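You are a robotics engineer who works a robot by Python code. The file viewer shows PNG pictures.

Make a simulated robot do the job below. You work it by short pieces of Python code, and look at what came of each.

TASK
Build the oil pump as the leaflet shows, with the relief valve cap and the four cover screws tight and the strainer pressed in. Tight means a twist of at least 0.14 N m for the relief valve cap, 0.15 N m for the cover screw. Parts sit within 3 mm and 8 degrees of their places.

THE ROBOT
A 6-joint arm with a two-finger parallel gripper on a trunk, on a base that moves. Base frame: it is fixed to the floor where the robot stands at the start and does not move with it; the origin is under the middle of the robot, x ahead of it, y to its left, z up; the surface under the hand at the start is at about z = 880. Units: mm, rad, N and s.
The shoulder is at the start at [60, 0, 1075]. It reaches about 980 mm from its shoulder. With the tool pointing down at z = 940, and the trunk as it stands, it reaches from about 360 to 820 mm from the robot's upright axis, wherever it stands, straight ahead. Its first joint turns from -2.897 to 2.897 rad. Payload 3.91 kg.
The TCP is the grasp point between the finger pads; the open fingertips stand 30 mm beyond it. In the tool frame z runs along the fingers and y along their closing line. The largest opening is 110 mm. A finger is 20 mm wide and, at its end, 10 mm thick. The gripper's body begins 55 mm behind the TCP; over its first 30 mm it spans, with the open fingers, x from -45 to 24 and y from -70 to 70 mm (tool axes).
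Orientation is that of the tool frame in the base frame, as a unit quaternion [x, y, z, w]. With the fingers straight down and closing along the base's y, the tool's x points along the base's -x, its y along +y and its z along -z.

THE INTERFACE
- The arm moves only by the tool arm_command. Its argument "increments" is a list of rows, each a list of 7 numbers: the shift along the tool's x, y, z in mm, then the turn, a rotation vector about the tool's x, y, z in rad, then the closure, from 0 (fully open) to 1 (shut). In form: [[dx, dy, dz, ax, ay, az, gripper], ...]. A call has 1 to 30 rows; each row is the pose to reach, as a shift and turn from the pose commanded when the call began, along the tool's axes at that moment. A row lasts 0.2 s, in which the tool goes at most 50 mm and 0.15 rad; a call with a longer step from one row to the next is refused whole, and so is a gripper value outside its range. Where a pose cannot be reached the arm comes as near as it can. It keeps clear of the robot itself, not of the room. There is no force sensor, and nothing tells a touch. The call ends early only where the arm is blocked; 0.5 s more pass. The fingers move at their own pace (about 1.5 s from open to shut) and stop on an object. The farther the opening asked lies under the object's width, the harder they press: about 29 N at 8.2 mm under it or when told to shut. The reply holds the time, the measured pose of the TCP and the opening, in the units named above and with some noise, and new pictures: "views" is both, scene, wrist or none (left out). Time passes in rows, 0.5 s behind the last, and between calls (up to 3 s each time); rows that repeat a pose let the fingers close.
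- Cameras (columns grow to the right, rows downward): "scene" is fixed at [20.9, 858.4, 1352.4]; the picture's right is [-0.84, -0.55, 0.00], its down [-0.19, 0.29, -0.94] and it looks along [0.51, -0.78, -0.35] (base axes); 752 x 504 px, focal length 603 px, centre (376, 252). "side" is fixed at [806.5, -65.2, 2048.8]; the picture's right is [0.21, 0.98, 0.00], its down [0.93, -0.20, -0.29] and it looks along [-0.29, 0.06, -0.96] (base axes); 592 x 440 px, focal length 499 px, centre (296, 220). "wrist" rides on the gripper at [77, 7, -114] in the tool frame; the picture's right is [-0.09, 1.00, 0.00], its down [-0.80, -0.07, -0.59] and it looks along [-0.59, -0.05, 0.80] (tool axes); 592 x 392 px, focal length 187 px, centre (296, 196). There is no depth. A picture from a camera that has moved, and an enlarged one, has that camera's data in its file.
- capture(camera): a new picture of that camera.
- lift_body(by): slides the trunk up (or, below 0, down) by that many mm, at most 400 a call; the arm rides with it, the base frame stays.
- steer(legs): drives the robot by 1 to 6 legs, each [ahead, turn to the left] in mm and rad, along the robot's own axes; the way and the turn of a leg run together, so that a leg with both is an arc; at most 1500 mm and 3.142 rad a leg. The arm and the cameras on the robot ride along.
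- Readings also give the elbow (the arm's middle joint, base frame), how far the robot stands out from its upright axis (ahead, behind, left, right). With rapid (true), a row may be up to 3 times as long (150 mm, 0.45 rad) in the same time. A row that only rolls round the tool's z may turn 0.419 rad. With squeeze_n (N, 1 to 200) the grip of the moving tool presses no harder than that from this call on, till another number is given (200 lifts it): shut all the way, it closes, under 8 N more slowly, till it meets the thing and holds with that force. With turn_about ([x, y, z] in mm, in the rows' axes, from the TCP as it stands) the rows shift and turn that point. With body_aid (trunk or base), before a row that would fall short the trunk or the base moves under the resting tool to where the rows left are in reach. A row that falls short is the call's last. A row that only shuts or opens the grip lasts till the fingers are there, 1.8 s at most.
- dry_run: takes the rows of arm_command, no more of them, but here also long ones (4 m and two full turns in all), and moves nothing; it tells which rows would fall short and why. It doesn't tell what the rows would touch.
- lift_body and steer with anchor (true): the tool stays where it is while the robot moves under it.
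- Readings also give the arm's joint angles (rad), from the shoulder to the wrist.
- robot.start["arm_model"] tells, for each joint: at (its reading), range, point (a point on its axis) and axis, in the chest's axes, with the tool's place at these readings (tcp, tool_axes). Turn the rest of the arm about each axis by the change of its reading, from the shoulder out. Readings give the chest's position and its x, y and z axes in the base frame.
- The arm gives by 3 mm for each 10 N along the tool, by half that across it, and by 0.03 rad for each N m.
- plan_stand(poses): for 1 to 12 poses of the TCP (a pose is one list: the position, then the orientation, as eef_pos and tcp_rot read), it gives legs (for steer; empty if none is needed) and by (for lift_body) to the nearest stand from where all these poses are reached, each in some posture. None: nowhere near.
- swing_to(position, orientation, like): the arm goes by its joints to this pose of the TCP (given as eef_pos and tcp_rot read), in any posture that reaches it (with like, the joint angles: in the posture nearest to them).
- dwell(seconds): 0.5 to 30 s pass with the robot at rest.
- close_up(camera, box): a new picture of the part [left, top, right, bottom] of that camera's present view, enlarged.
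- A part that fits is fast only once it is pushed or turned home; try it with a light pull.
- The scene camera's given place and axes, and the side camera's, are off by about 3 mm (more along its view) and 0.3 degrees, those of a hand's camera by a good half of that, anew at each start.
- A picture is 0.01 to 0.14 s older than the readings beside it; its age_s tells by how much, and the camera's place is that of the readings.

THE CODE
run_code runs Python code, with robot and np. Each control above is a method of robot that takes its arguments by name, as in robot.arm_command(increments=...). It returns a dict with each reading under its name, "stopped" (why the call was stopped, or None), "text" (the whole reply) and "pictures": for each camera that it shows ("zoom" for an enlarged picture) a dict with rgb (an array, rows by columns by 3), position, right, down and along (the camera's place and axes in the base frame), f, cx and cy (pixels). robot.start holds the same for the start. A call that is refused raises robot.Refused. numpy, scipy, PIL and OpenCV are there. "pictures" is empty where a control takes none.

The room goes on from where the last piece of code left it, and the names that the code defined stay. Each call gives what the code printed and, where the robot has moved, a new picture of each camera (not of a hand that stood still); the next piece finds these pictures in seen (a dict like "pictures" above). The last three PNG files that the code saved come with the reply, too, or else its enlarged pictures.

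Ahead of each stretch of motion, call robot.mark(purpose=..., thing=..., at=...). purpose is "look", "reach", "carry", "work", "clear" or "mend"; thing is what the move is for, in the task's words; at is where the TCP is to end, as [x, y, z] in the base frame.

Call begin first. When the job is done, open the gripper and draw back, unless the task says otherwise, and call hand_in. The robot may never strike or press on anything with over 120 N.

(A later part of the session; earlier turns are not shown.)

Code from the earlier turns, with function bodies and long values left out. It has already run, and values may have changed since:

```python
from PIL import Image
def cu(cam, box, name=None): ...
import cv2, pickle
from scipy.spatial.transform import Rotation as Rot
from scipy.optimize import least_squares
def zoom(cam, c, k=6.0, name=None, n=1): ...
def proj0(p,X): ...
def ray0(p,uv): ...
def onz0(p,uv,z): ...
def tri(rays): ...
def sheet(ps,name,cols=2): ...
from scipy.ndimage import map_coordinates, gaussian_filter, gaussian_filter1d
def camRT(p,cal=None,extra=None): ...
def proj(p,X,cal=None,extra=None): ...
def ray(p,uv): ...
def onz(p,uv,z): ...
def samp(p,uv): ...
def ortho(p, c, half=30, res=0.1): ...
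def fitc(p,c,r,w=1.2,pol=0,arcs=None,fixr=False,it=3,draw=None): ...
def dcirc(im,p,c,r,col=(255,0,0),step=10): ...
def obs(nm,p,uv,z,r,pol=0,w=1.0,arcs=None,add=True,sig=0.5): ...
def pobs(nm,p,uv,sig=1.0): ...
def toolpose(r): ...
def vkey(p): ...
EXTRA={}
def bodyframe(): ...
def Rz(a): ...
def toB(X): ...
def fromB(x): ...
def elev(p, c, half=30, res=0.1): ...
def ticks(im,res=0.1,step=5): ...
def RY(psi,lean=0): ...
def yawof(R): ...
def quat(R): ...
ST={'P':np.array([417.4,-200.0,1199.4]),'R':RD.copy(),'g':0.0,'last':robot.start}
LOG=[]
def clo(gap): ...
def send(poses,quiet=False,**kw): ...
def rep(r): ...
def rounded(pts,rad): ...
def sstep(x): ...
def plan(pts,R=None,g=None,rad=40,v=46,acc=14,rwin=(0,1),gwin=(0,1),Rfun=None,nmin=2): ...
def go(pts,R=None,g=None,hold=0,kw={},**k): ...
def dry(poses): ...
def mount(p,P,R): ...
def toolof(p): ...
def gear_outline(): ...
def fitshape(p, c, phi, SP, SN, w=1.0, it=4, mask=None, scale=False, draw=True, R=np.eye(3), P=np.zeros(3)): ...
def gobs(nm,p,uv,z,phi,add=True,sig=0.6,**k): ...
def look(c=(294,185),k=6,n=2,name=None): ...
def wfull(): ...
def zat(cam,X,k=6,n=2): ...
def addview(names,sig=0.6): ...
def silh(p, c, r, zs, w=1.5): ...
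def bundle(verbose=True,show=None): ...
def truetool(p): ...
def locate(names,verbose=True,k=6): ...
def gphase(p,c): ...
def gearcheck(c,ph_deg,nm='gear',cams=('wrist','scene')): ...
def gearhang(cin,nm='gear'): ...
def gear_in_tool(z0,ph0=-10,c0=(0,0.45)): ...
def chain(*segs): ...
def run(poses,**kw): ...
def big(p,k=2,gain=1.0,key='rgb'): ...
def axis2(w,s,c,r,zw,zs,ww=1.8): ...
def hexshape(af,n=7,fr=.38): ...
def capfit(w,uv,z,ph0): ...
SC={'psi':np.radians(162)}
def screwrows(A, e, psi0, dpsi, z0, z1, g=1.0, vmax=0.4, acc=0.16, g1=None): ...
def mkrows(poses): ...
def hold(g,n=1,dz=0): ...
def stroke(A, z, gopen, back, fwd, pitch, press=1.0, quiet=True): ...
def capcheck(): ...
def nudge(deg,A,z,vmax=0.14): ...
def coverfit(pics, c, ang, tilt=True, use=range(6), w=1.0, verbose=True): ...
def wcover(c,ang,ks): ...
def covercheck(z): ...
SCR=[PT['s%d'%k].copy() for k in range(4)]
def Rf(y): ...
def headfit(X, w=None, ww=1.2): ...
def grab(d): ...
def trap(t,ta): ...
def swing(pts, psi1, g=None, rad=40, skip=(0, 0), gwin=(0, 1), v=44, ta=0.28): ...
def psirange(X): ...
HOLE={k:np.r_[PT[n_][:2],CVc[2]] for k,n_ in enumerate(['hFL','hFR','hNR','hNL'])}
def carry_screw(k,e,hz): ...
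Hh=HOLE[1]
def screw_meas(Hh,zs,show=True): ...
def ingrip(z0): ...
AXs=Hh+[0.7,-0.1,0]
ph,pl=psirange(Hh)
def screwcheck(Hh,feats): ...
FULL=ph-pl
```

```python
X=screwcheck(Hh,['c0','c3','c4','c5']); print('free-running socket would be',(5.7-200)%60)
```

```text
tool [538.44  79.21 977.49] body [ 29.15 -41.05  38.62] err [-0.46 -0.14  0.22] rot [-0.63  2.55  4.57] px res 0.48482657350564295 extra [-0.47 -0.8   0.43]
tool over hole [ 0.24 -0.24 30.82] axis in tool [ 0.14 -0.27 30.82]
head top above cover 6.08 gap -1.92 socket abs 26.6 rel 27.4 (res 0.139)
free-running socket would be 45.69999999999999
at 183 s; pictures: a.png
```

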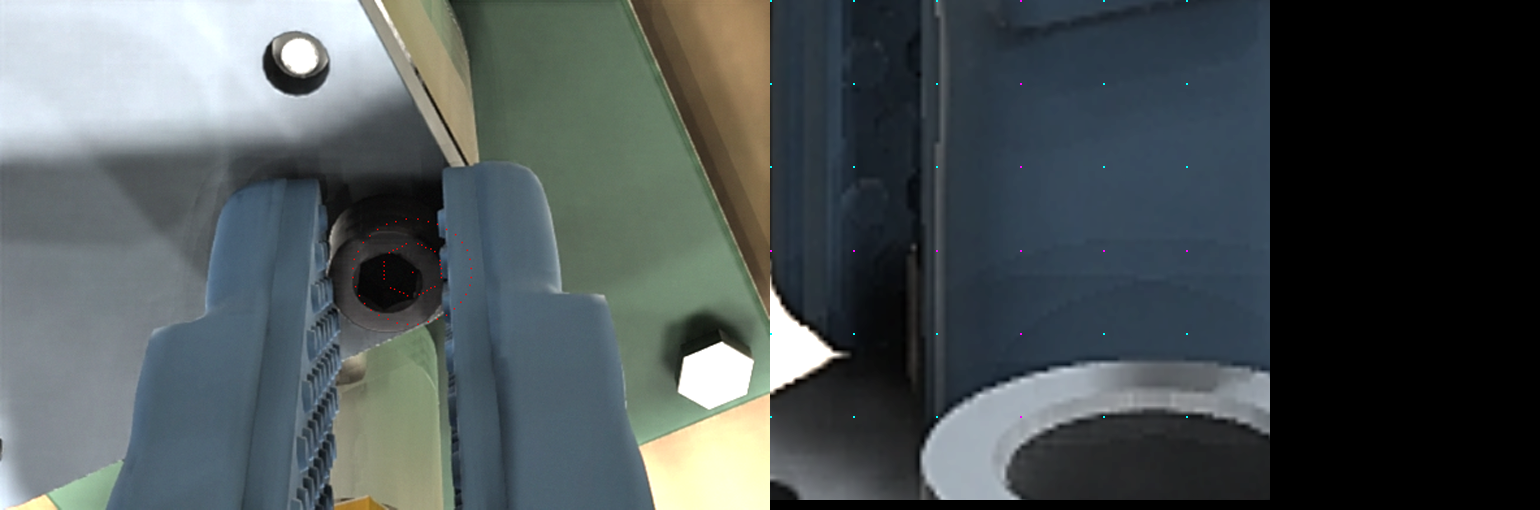

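```python
def socket(w,Hh,zr=(7,13.5)):
    SP,SN=hexshape(6.1,7,.4); g_=gaussian_filter(np.log(w['rgb'].astype(float).mean(-1)+6),1.0); best=[]
    for z in np.arange(zr[0],zr[1],0.2):
        for a0 in np.radians(np.arange(0,60,3)):
            A_=SP@Rz(a0)[:2,:2].T+Hh[:2]; N=SN@Rz(a0)[:2,:2].T; zz=np.full((len(A_),1),Hh[2]+z)
            u1=proj(w,np.hstack([A_+.3*N,zz])); u2=proj(w,np.hstack([A_-.3*N,zz]))
            best.append(((map_coordinates(g_,u1.T[::-1],order=1)-map_coordinates(g_,u2.T[::-1],order=1)).mean(),z,a0))
    sc,z,a0=max(best)
    wl=dict(w); wl['rgb']=np.repeat(np.clip((g_-1.5)*60,0,255)[...,None],3,2)
    c2,p2,s_,rs=fitshape(wl,Hh+[0,0,z],a0,SP,SN,w=0.4,scale=True)
    return z,p2,c2,rs
def screwcheck(Hh,feats,n=4):
    P,R=locate(feats); print('tool over hole',P-Hh,'axis in tool',R.T@(Hh-P))
    w=zoom('wrist',(295,170),6,n=n); w['extra']=EXTRA[vkey(w)]; w['dr']=w['rgb'].copy()
    z,p2,c2,rs=socket(w,Hh)
    print('socket z %.1f'%z,'off',(c2-Hh)[:2],'abs %.1f rel %.1f (res %.3f)'%(np.degrees(p2)%60,np.degrees(p2-yawof(R))%60,rs))
    s=zat('scene',Hh+[0,0,8]); sheet([big(w,1.3,2.5,'dr'),np.clip(elev(s,Hh+[0,0,8],15,.06)*1.6,0,255).astype(np.uint8)],'a.png')
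    return z,np.degrees(p2)%60
z_,a_=screwcheck(Hh,['c0','c3','c4','c5'])
```

```text
tool [538.44  79.21 977.49] body [ 29.15 -41.05  38.62] err [-0.47 -0.14  0.22] rot [-0.64  2.52  4.58] px res 0.47781460487630056 extra [-0.48 -0.8   0.44]
tool over hole [ 0.23 -0.24 30.83] axis in tool [ 0.14 -0.27 30.83]
socket z 7.2 off [ 0.24 -0.07] abs 16.1 rel 16.8 (res 0.052)
at 183 s; pictures: a.png
```

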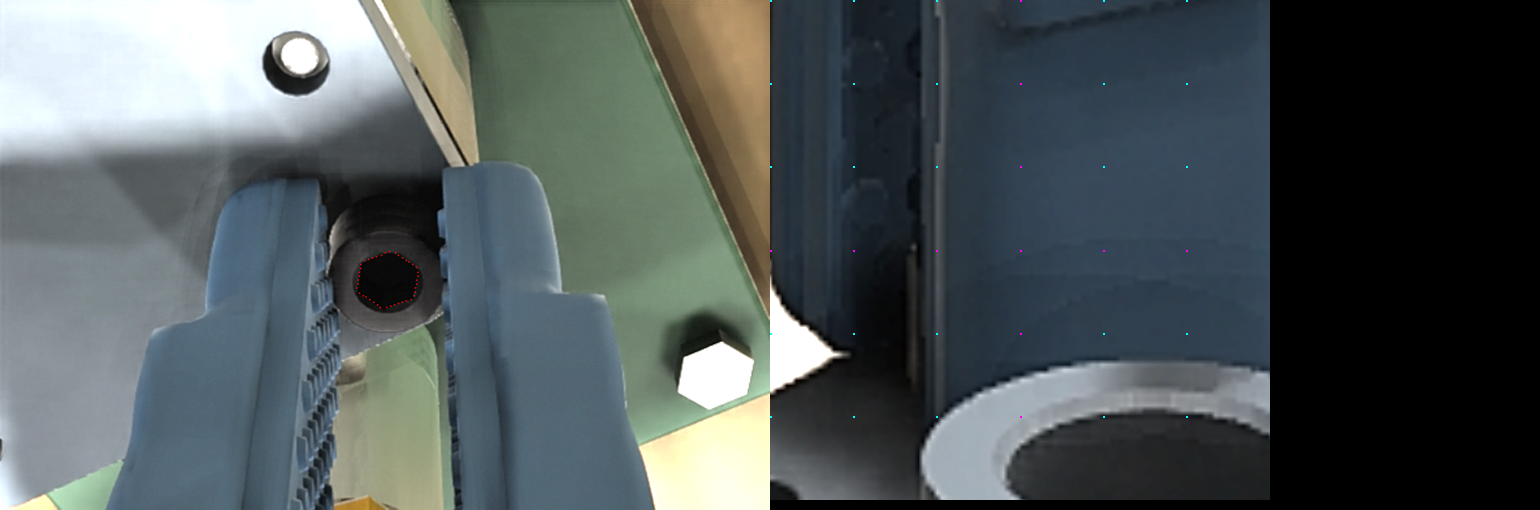

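```python
def fullpose(f,feats):
    # locate the hand from an unenlarged wrist picture by aligning it with the one taken at rest
    pass
r=send(screwrows(AXs,(0,0),SC['psi'],-np.radians(29),ST['P'][2],ST['P'][2],vmax=0.4,acc=0.3),views='wrist'); SC['psi']-=np.radians(29)
print(r['joint angles'])
F1=dict(r['pictures']['wrist'],cam='wrist'); print(F1['age_s'])
```

```text
t 183.7 P [539.8  79.8 975.3] err [ 0.89  0.45 -1.97] rot err mrad [0.9  4.38 0.22] gap 12.3 J7 2.78 chest z 1076.3
[-0.164, 0.435, 0.0, 1.941, 0.002, 0.771, 2.78]
0.044
at 184 s; pictures: scene, wrist, side
```

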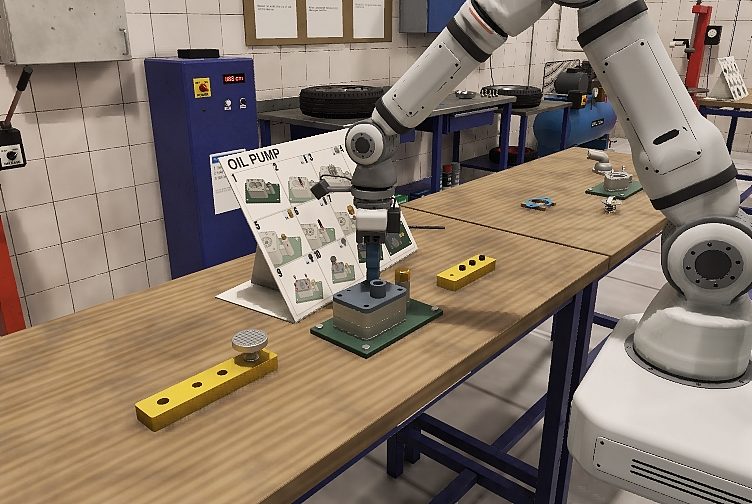

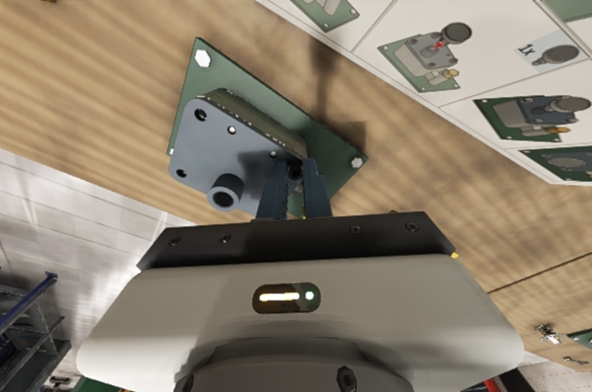

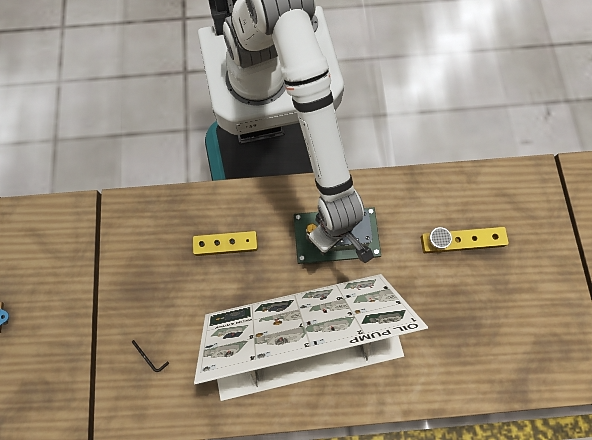

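```python
z_,a_=screwcheck(Hh,['c0','c3','c4','c5'])
F2=wfull()
def yawdiff(Fa,Fb):
    # motion of the camera from a to b, from tracked points on the table and pump (turn about the vertical in mrad)
    ga,gb=[cv2.cvtColor(F['rgb'],cv2.COLOR_RGB2GRAY) for F in(Fa,Fb)]
    m=np.zeros_like(ga); m[5:205,5:-5]=255; m[140:,235:355]=0
    pts=cv2.goodFeaturesToTrack(ga,400,0.01,5,mask=m); p2,ok,er=cv2.calcOpticalFlowPyrLK(ga,gb,pts,None,winSize=(15,15),criteria=(3,50,0.001))
    a_,b_=pts[ok[:,0]==1,0],p2[ok[:,0]==1,0]; Fb=dict(Fb); Fb['extra']=np.zeros(6); X=[];U=[]
    for u,v in zip(a_,b_):
        o,d=ray(Fb,u)
        if d[2]>-0.15: continue
        Xp=o+d*(947-o[2])/d[2]; q=toB(Xp)
        if not(abs(q[0])<42 and abs(q[1])<54):
            Xp=o+d*(885-o[2])/d[2]
            if Xp[0]>629 and -240<Xp[1]<182:
                n_=np.array([260,0,-153.]); Xp=o+d*((np.array([629,0,885])-o)@n_)/(d@n_)
        X.append(Xp);U.append(v)
    X,U=np.array(X),np.array(U)
    s=least_squares(lambda e:np.r_[(proj(Fb,X,None,e)-U).ravel(),e[:3]*.01],np.zeros(6),x_scale=[1,1,1,.003,.003,.003],loss='cauchy',f_scale=.1)
    print('n',len(X),'shift',s.x[:3],'turn mrad',s.x[3:]*1000,'med px',np.median(np.abs(s.fun))); return s.x
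yawdiff(F1,F2)
```

```text
tool [538.82  79.55 977.34] body [ 29.48 -40.67  38.48] err [-0.09  0.2   0.08] rot [1.89 4.11 4.48] px res 0.6224581097776536 extra [-0.88  0.47  1.12]
tool over hole [ 0.61  0.1  30.68] axis in tool [-0.5  -0.11 30.68]
socket z 7.0 off [ 0.07 -0.06] abs 17.0 rel 46.7 (res 0.028)
n 205 shift [ 0.02 -0.01 -0.01] turn mrad [ 0.01  0.09 -0.01] med px 0.016437776276177374
at 184 s; pictures: a.png
```

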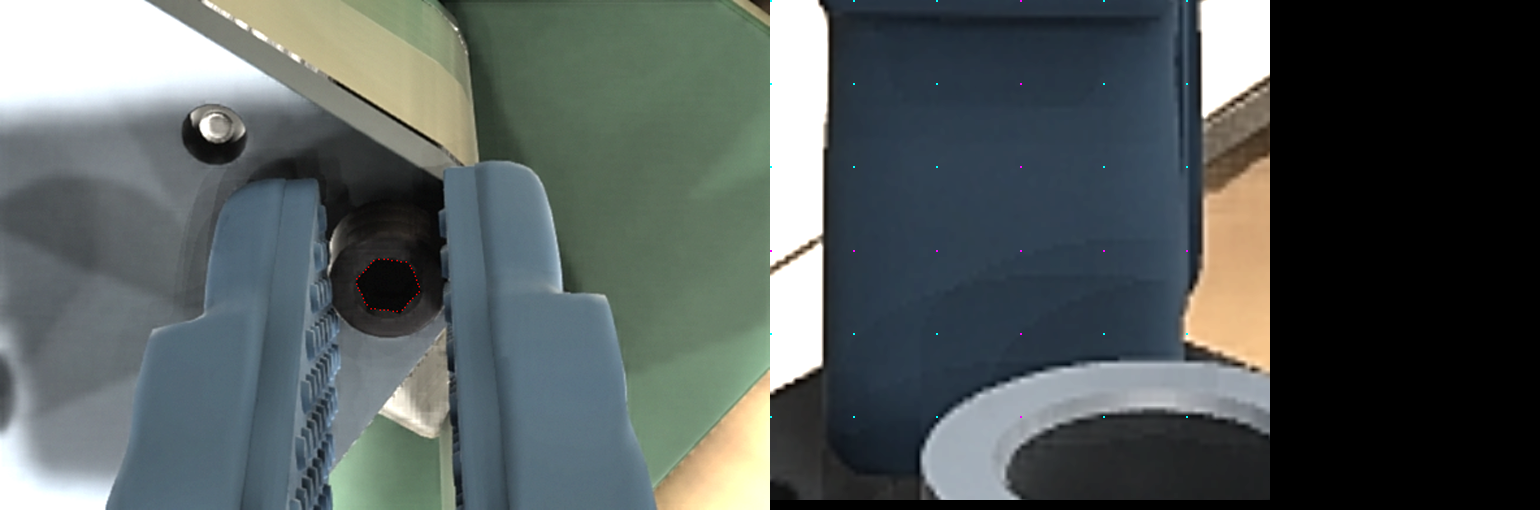

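```python
robot.mark(purpose='clear',thing='cover screw',at=(ST['P']+[0,0,30]).tolist())
r=send([(ST['P'],ST['R'],clo(22))]*2); print(r['joint angles'])
```

```text
t 184.4 P [540.8  79.8 977.1] err [ 1.89  0.45 -0.17] rot err mrad [ 0.9   4.38 -1.71] gap 22.2 J7 2.782 chest z 1076.3
[-0.164, 0.436, 0.0, 1.939, 0.002, 0.771, 2.782]
at 184 s; pictures: scene, wrist, side
```

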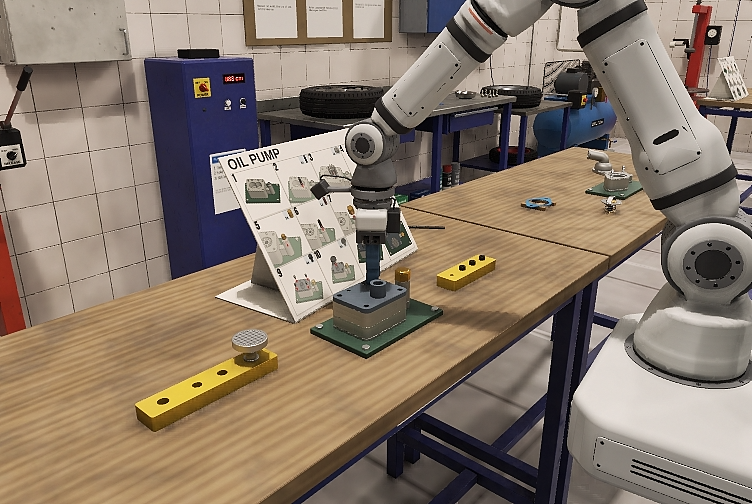

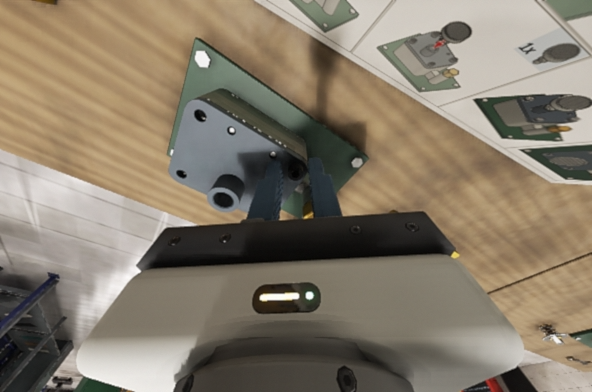

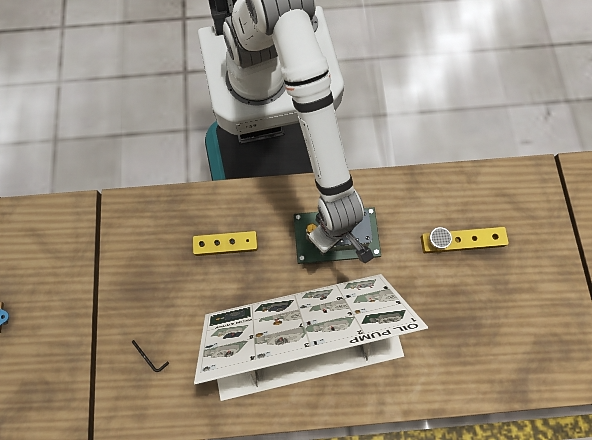

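```python
F3=wfull(); yawdiff(F2,F3)
z_,a_=screwcheck(Hh,['c0','c3','c4','c5'])
```

```text
n 203 shift [ 0.32 -0.37 -0.31] turn mrad [ 0.12  0.37 -5.13] med px 0.062155907668511645
tool [539.02  79.57 977.11] body [ 29.68 -40.62  38.24] err [ 0.11  0.22 -0.16] rot [1.57 4.39 0.26] px res 0.3193661326819779 extra [-0.71  0.33  1.15]
tool over hole [ 0.81  0.12 30.45] axis in tool [-0.67 -0.2  30.45]
socket z 7.0 off [ 0.15 -0.08] abs 15.3 rel 45.3 (res 0.031)
at 184 s; pictures: a.png
```

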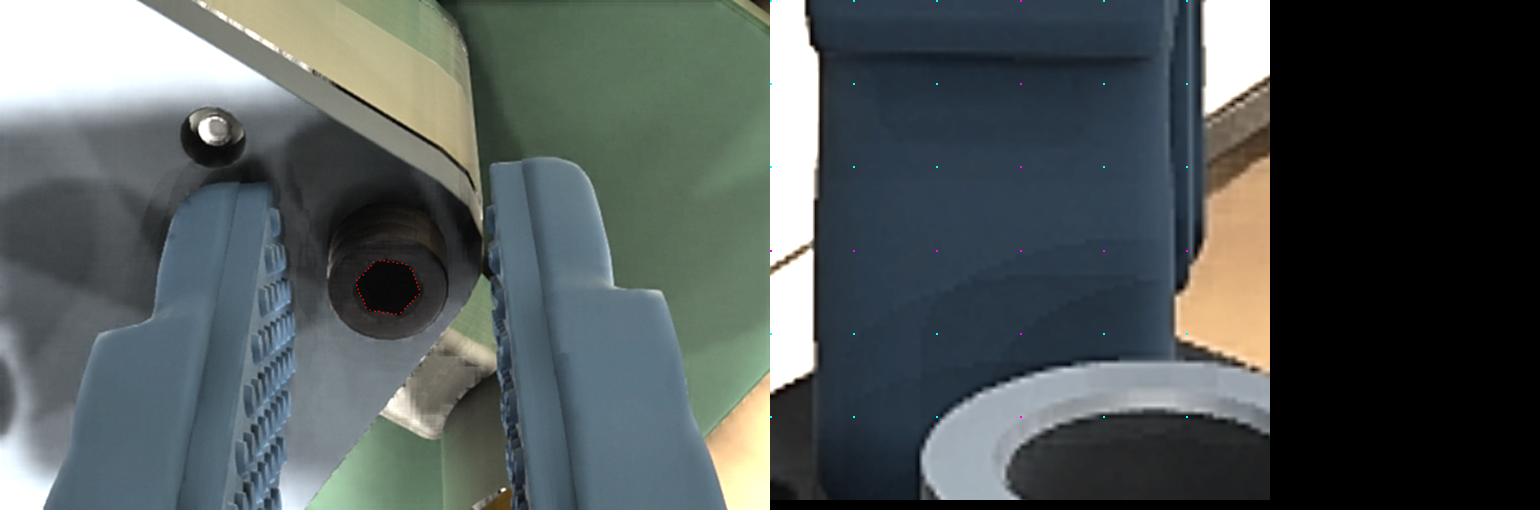

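```python
for Pc,Rc,l in LOG:
    if 105<l['t']<114 or l['t']>170:
        P,R=toolpose(l); J=l['joint angles']
        print(l['t'],l['finger_gap'],'rotz %.1f'%(1000*Rot.from_matrix(R@Rc.T).as_rotvec()[2]),'joint yaw err %.1f'%(1000*((-(J[0]+J[6]+J[4]*np.cos(J[5]))-yawof(Rc)+np.pi)%(2*np.pi)-np.pi)),J)
K0=np.array([700,-375,883.5]); kt=zat('side',K0,n=3); ks=zat('scene',K0,n=3)
sheet([ticks(ortho(kt,[706,-365,884],60,.12),.12,10),big(ks,1.3,1.3)],'a.png')
```

```text
107.4 23.5 rotz 1.6 joint yaw err 1.9 [-0.091, 0.353, 0.0, 2.066, 0.0, 0.723, -2.494]
109.8 23.5 rotz 8.9 joint yaw err 6.2 [-0.093, 0.353, 0.0, 2.068, -0.003, 0.723, 0.124]
111.2 25.7 rotz 11.8 joint yaw err 13.0 [-0.091, 0.354, 0.0, 2.068, 0.002, 0.721, 0.635]
112.1 43.8 rotz -2.8 joint yaw err -3.0 [-0.091, 0.356, 0.0, 2.068, 0.002, 0.719, 0.651]
171.6 11.7 rotz 4.7 joint yaw err 4.4 [-0.164, 0.433, 0.0, 1.941, 0.0, 0.771, -2.805]
175.4 11.7 rotz -0.8 joint yaw err -1.7 [-0.162, 0.435, 0.0, 1.943, 0.007, 0.766, 2.794]
179.9 12.2 rotz 4.9 joint yaw err 1.7 [-0.164, 0.429, 0.0, 1.948, -0.005, 0.761, -1.213]
182.8 12.1 rotz 1.3 joint yaw err 1.2 [-0.164, 0.433, 0.0, 1.943, -0.002, 0.77, 2.276]
183.7 12.3 rotz 0.2 joint yaw err 0.5 [-0.164, 0.435, 0.0, 1.941, 0.002, 0.771, 2.78]
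184.4 22.2 rotz -1.7 joint yaw err -1.5 [-0.164, 0.436, 0.0, 1.939, 0.002, 0.771, 2.782]
at 184 s; pictures: a.png
```

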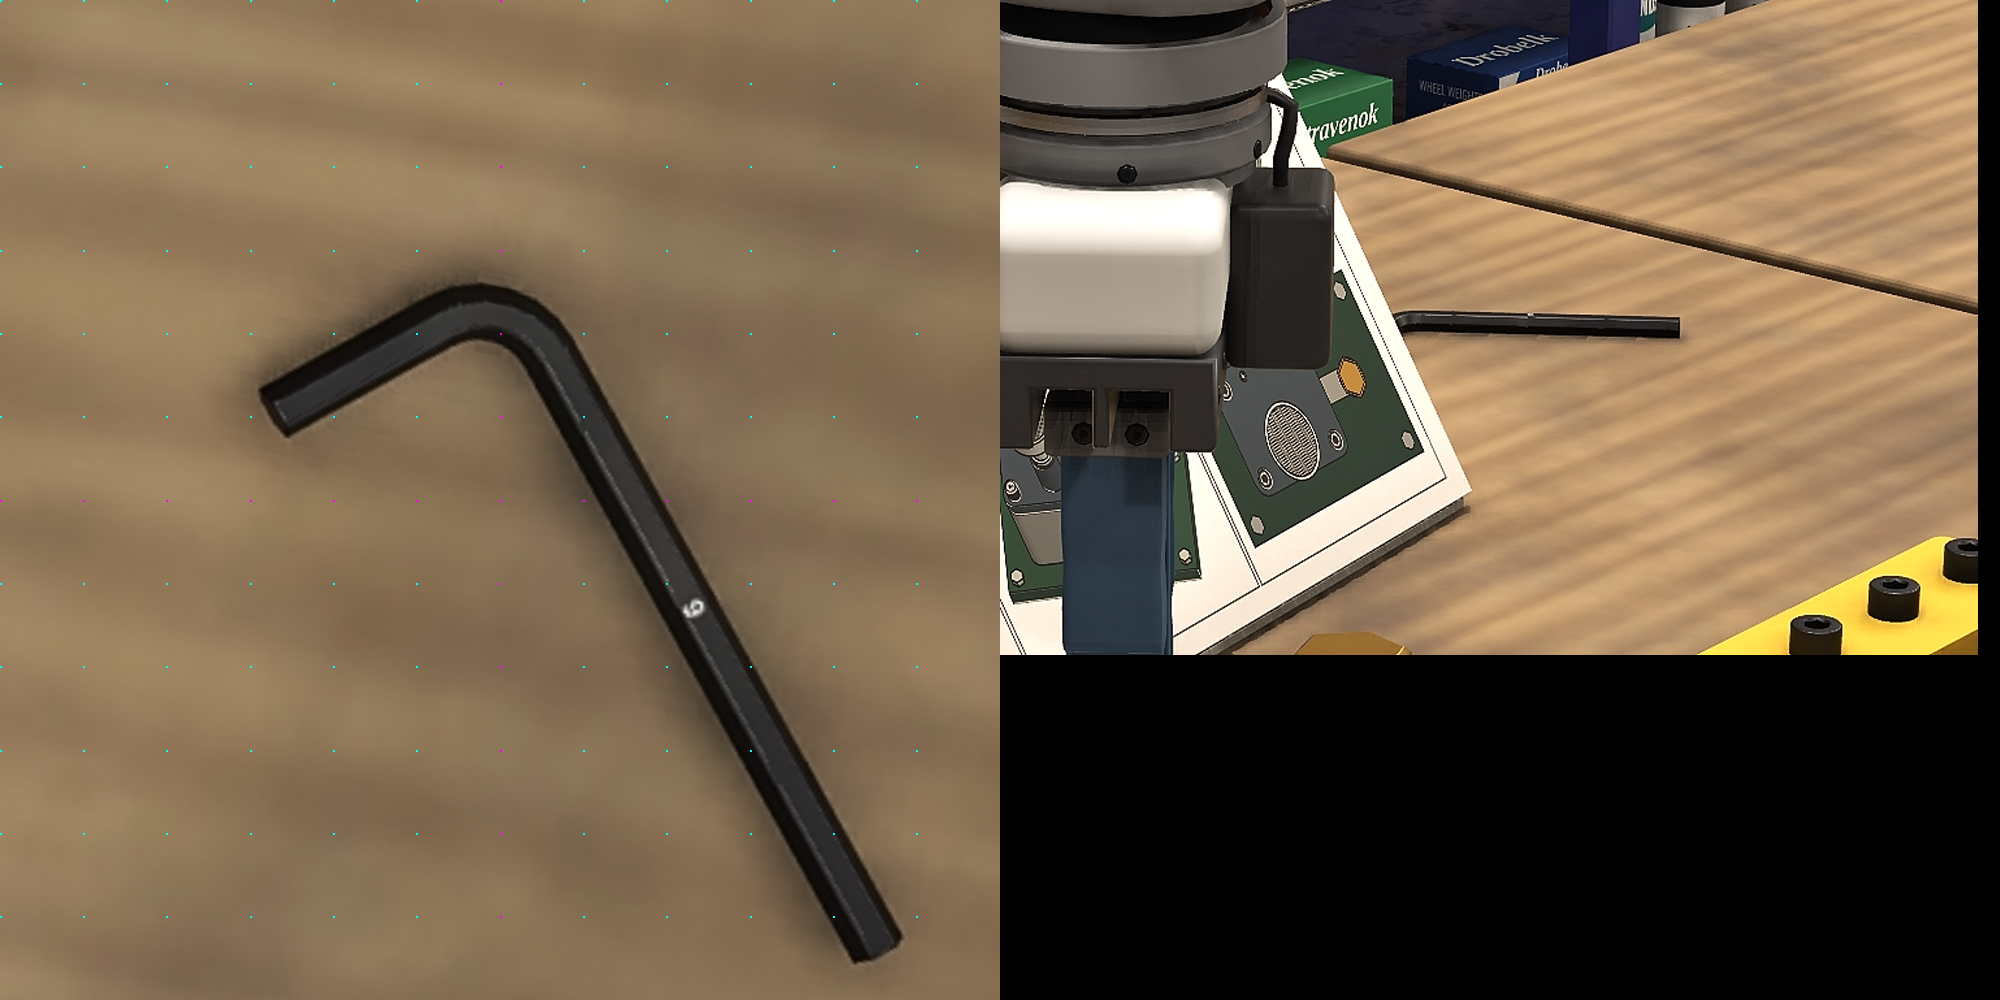

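```python
def reach_screw(i,psi1):
    G=SCR[i]+[0.0,1.0,38]
    robot.mark(purpose='reach',thing='cover screw',at=[float(G[0]),float(G[1]),933.5])
    P=ST['P'].copy()
    poses=swing([[P[0],P[1],1020],[G[0],G[1],1015],G],psi1,g=clo(22),rad=[22,55],skip=(1,1))
    print(len(poses)); r=run(poses); SC['psi']=psi1; return r
r=reach_screw(1,np.radians(5))
```

```text
23
t 189.3 P [ 478.5 -145.9  948.1] err [ 0.3  -1.55 -1.04] rot err mrad [2.   0.09 2.76] gap 22.2 J7 -0.431 chest z 1076.3
at 189 s; pictures: scene, wrist, side
```

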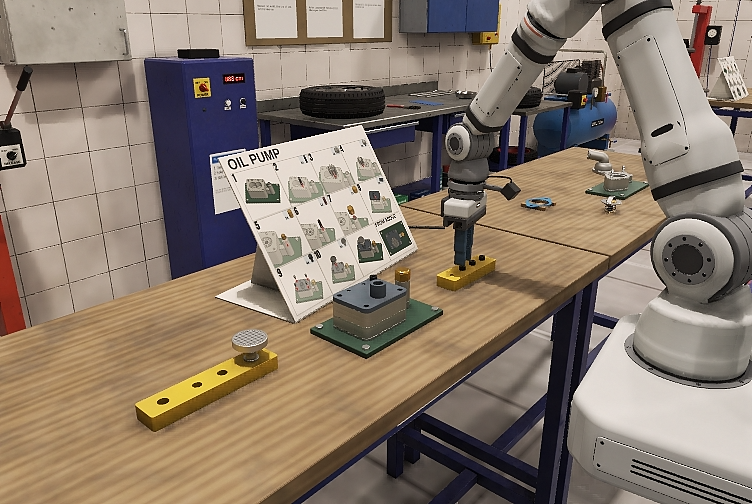

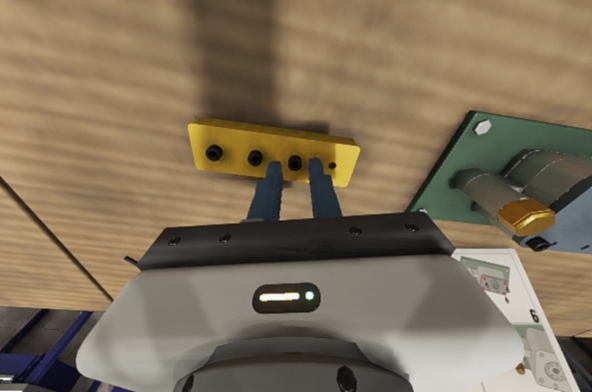

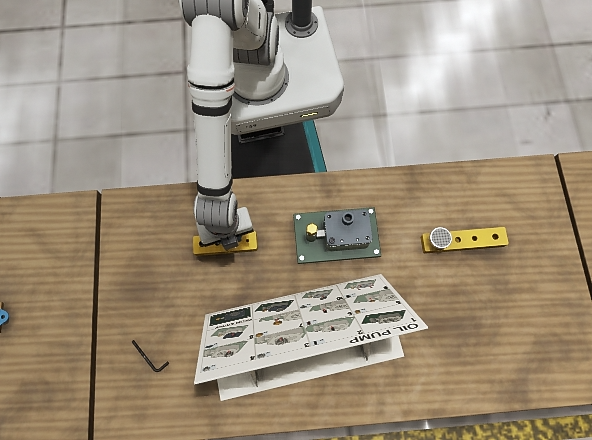

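```python
def hover_screw(i):
    # locate the hand on the heads still in the rack and on the empty rack holes
    w=zat('wrist',SCR[i]); w['extra']=np.zeros(6); P,R=truetool(w)
    cc,e,w=headfit(SCR[i],w,2.0); s=zat('scene',SCR[i])
    # height from the scene camera: fingertip corners
    w0=zat('scene',P-[0,0,25]); 
    print('reading',P,'cmd',ST['P'])
    sheet([big(w,1.3,1.5,'dr'),s['rgb']],'b.png'); return e
e=hover_screw(1)
s=zat('scene',Hh,n=3); Image.fromarray(np.clip(elev(s,Hh+[0,0,4],15,.04)*2.0,0,255).astype(np.uint8)).save('a.png')
```

```text
head [ 476.41 -146.1   910.64] r 6.35 res 0.021 in tool [ 0.54 -0.45 37.26]
reading [ 476.95 -145.77  948.4 ] cmd [ 478.2  -144.35  949.14]
at 189 s; pictures: b.png, a.png
```

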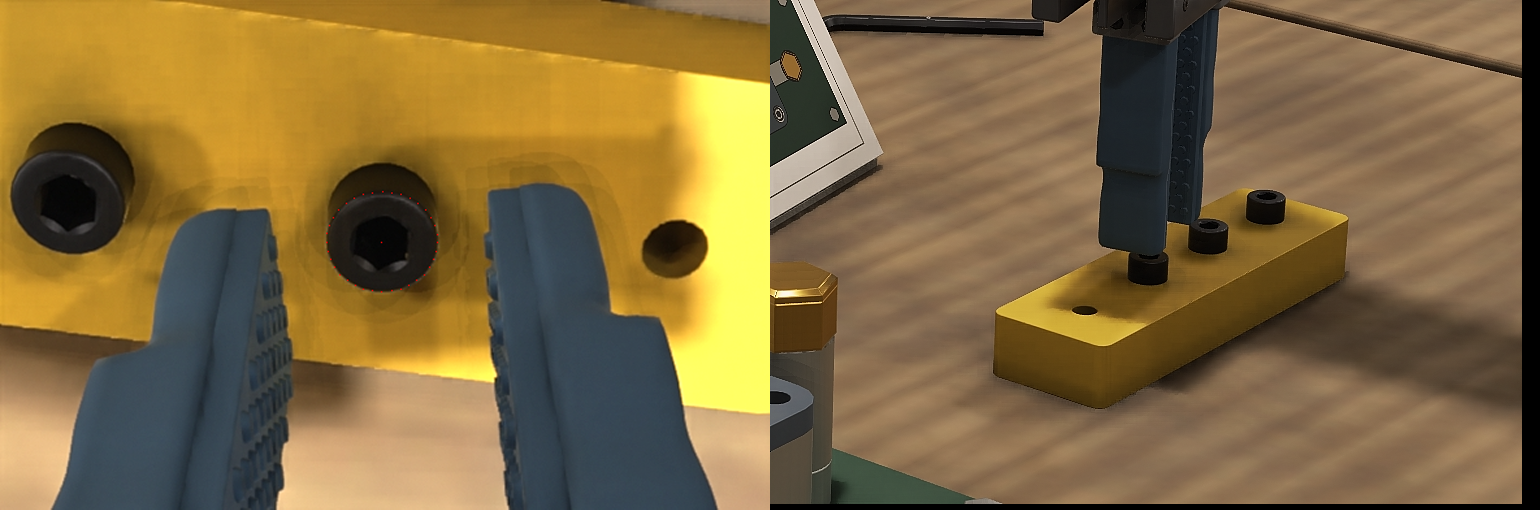

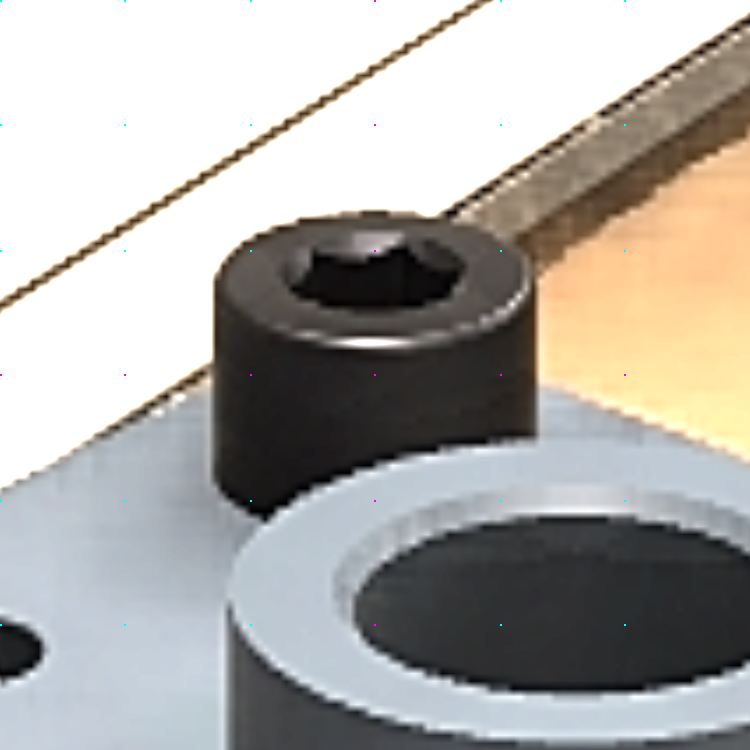

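```python
r=grab([0.3,-0.4,14.9])
```

```text
t 191.3 P [ 478.7 -145.8  934.1] err [ 0.76 -1.02 -0.14] rot err mrad [4.   0.17 0.76] gap 11.9 J7 -0.431 chest z 1076.3
at 191 s; pictures: scene, wrist, side
```

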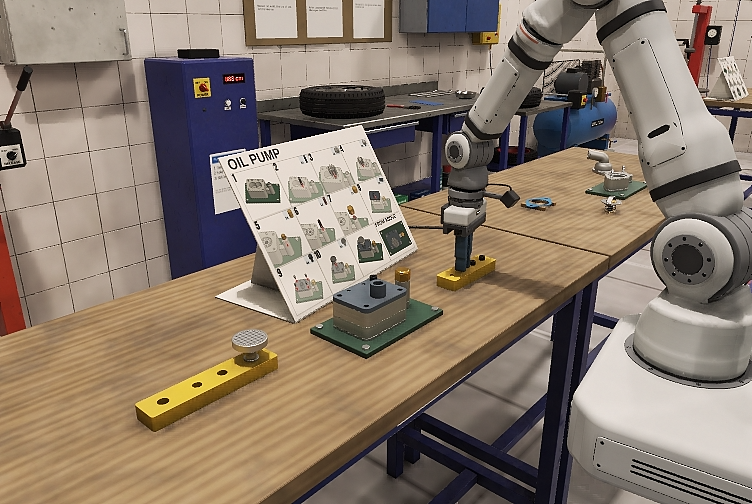

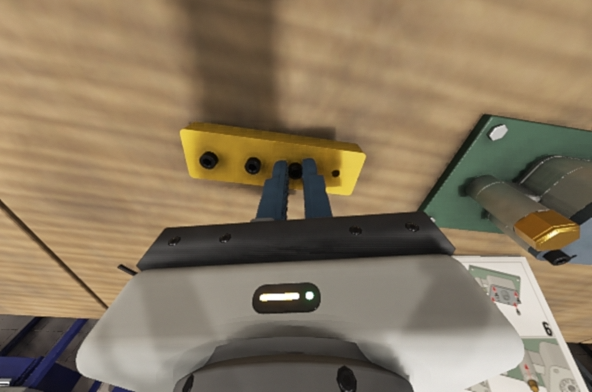

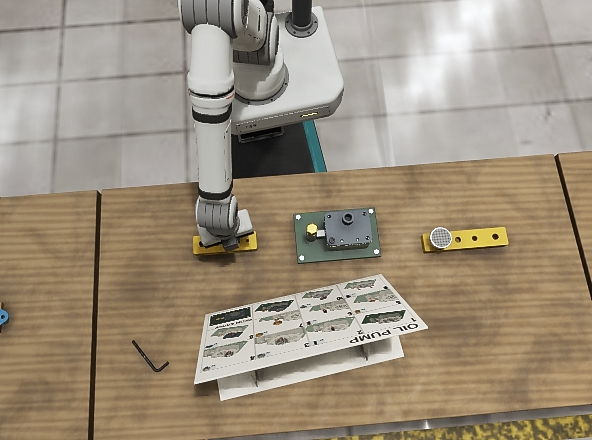

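```python
e,w=ingrip(23.2); s=zat('scene',SCR[1]); print(truetool(w)[0])
sheet([big(w,1.3,1.5,'dr'),elev(s,SCR[1],25)],'b.png')
```

```text
head in tool [ 0.19  0.01 23.2 ] 0.06327795089495236
[ 477.84 -146.16  933.39]
at 191 s; pictures: b.png
```

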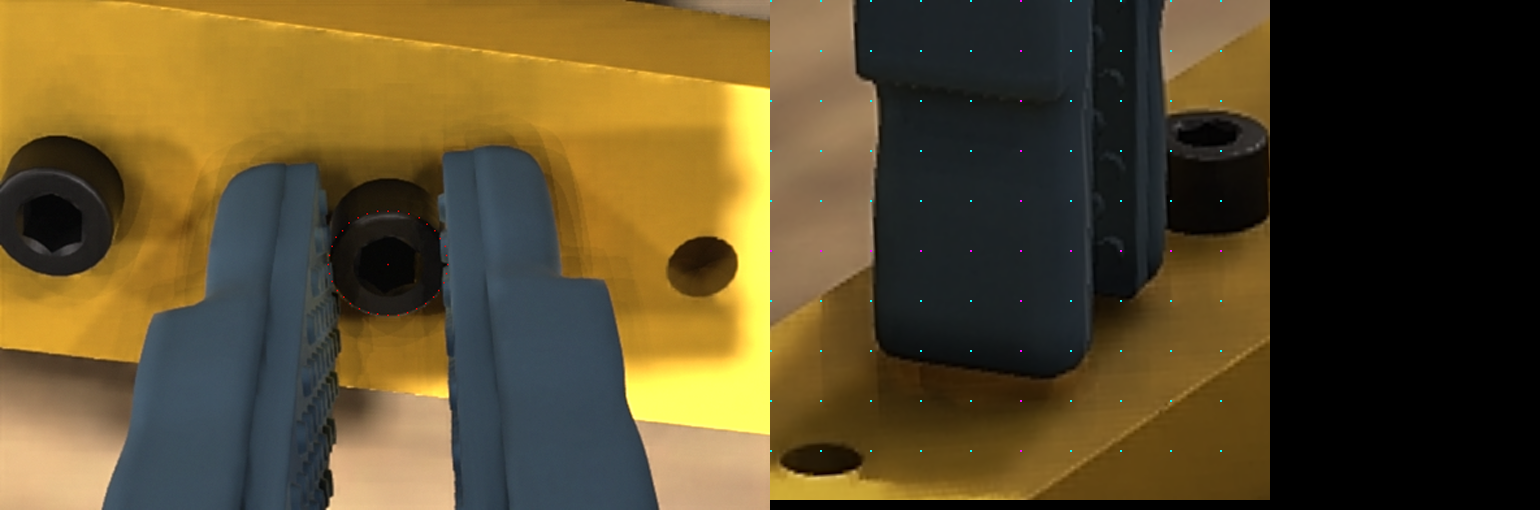

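```python
Hh=HOLE[3]; r=carry_screw(3,e,51)
```

```text
26
t 197.0 P [492.5 168.5 997.6] err [ 0.12 -0.31 -0.06] rot err mrad [ 0.    0.   -2.42] gap 11.9 J7 -2.798 chest z 1076.3
at 197 s; pictures: scene, wrist, side
```

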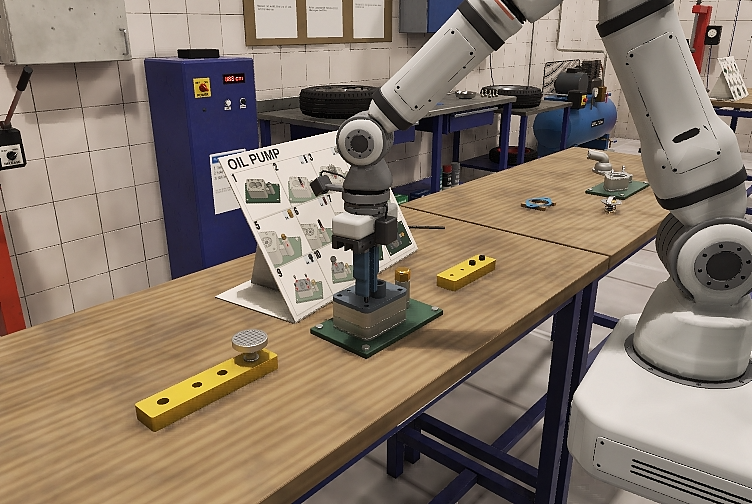

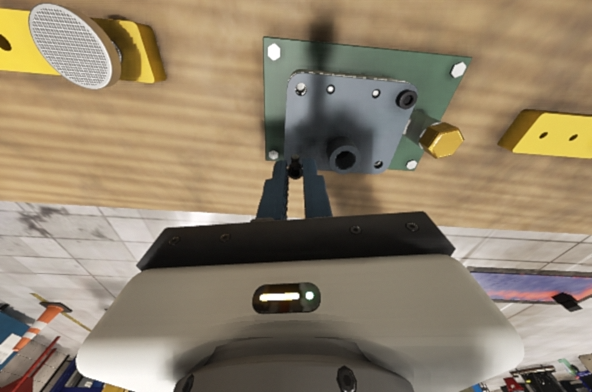

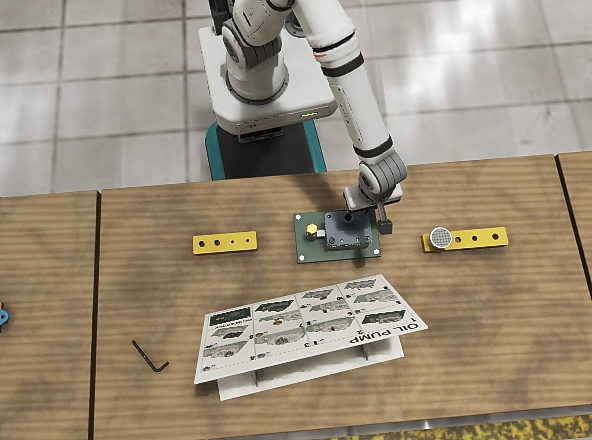

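```python
P,R=locate(['c0','c4','c5'])
X,e=screw_meas(Hh,P[2]-np.array([42,40.5,39]))
```

```text
tool [491.77 168.4  998.97] body [-29.17  40.99  60.1 ] err [-0.62 -0.42  1.3 ] rot [-0.29 -0.27 -0.15] px res 0.2578770498473659 extra [-0.19 -0.23  0.99]
[956.97  -0.47   3.05 958.47  -0.48   3.06 959.97  -0.5    3.06]
head top [ 0.5  -0.15 30.09] in tool [ 0.6   0.05 22.21] res 0.025096073050217882
at 197 s; pictures: a.png
```

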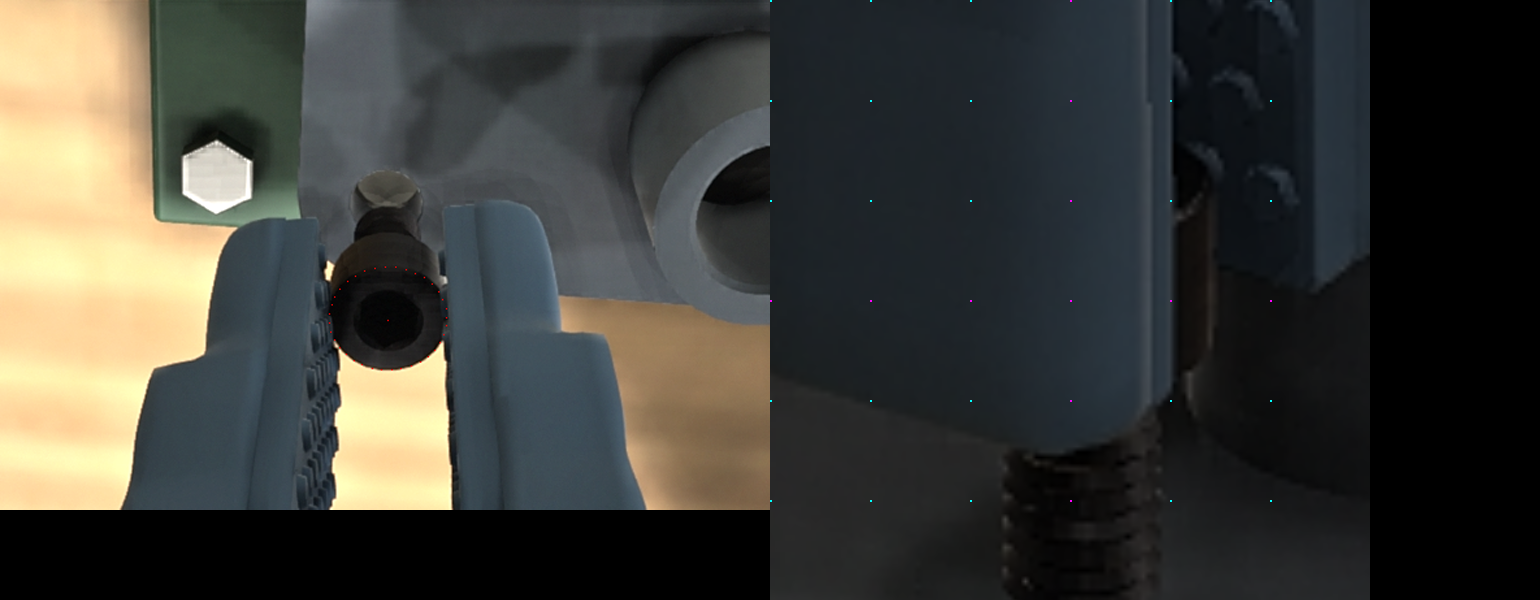

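```python
T=ST['P']+[0.2,0.0,0]; T[2]=981.6
r=go([T],v=4,acc=2.5)
```

```text
t 198.4 P [492.6 168.6 982.1] err [ 0.02 -0.21  0.5 ] rot err mrad [ 0.    0.   -2.42] gap 11.9 J7 -2.796 chest z 1076.4
at 198 s; pictures: scene, wrist, side
```

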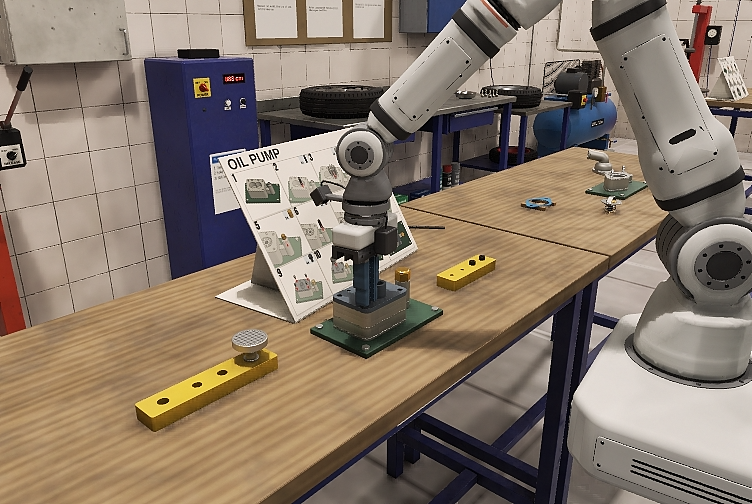

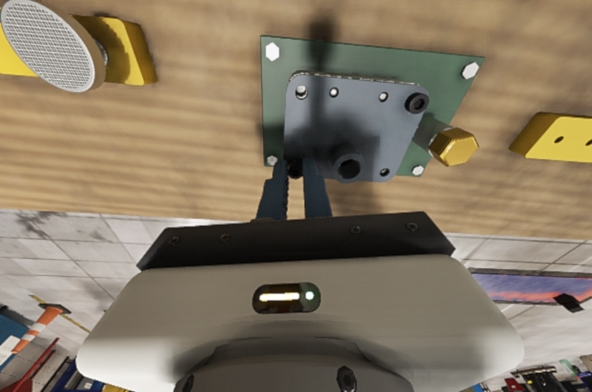

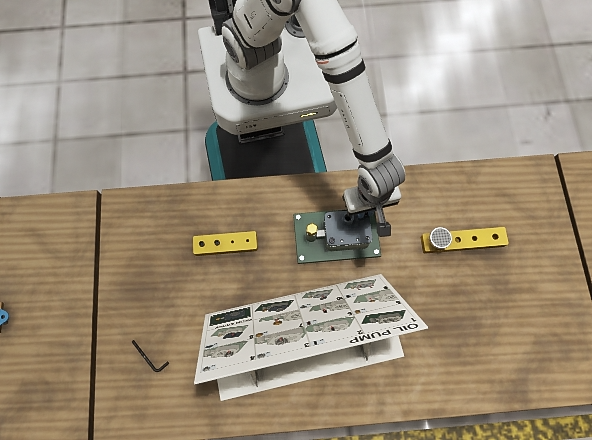

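```python
z_,a_=screwcheck(Hh,['c0','c4','c5'])
```

```text
tool [491.87 168.5  983.61] body [-29.08  41.1   44.74] err [-0.71 -0.32  2.01] rot [-1.28 -0.17 -0.63] px res 0.06895423140485946 extra [0.52 0.24 0.33]
tool over hole [-0.01 -0.01 36.94] axis in tool [ 0.   -0.06 36.94]
socket z 12.2 off [-0.04 -0.04] abs 19.7 rel 18.0 (res 0.059)
at 198 s; pictures: a.png
```

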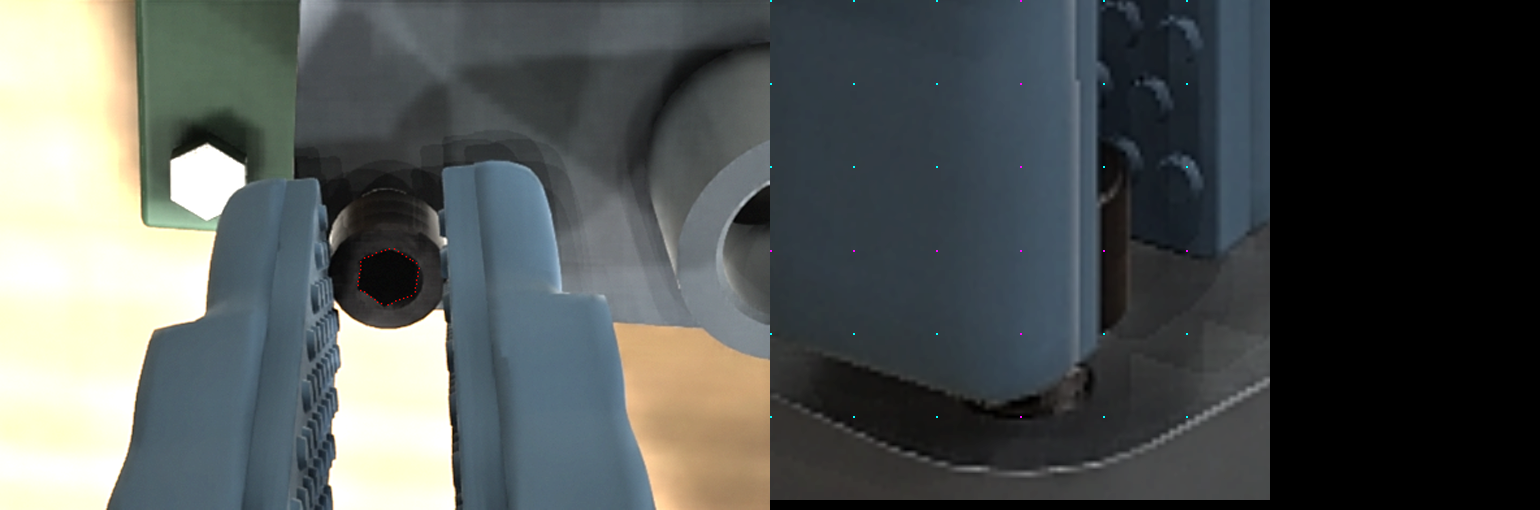

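```python
def first_stroke(Hh):
    global AXs,ph,pl
    AXs=Hh+[0.6,0.1,0]; ph,pl=psirange(Hh)
    robot.mark(purpose='work',thing='cover screw',at=[float(Hh[0]),float(Hh[1]),float(Hh[2]+31)])
    z=ST['P'][2]; r=send(screwrows(AXs,(0,0),SC['psi'],pl-SC['psi'],z,z-1.1)); SC['psi']=pl
first_stroke(Hh)
```

```text
t 202.2 P [492.  168.8 981. ] err [-0.48  0.19  0.5 ] rot err mrad [ 1.87  0.7  -3.08] gap 11.9 J7 2.8 chest z 1076.3
at 202 s; pictures: scene, wrist, side
```

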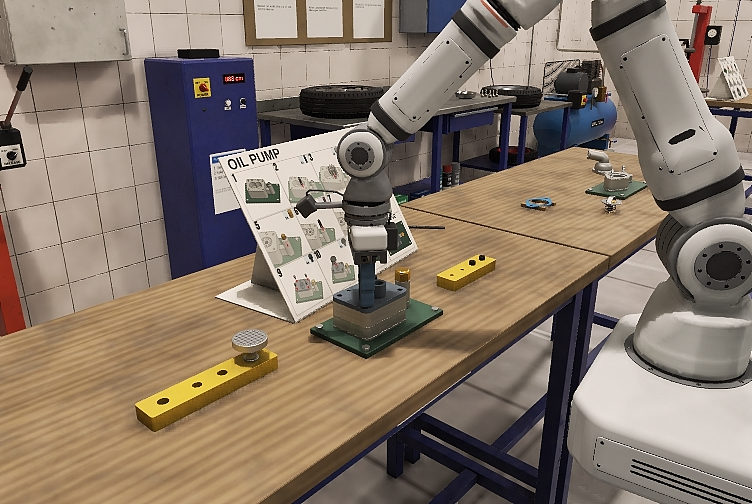

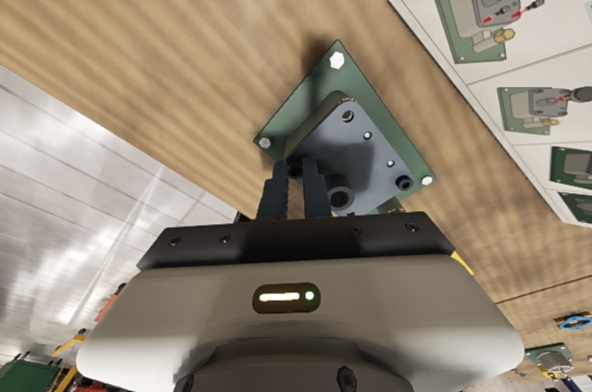

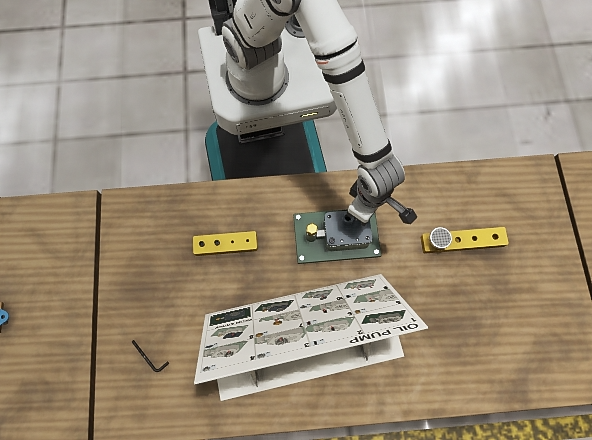

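```python
z_,a_=screwcheck(Hh,['c0','c4','c5']); print('free',(19.7-np.degrees(FULL))%60)
```

```text
tool [491.9  168.38 982.47] body [-29.04  40.99  43.6 ] err [-0.58 -0.23  1.97] rot [ 2.56 -0.7  -0.82] px res 0.2403263513984939 extra [-0.48 -0.5   0.23]
tool over hole [ 0.02 -0.13 35.81] axis in tool [-0.01 -0.06 35.81]
socket z 11.2 off [ 0.11 -0.11] abs 58.8 rel 17.9 (res 0.070)
free 58.843634726739026
at 202 s; pictures: a.png
```

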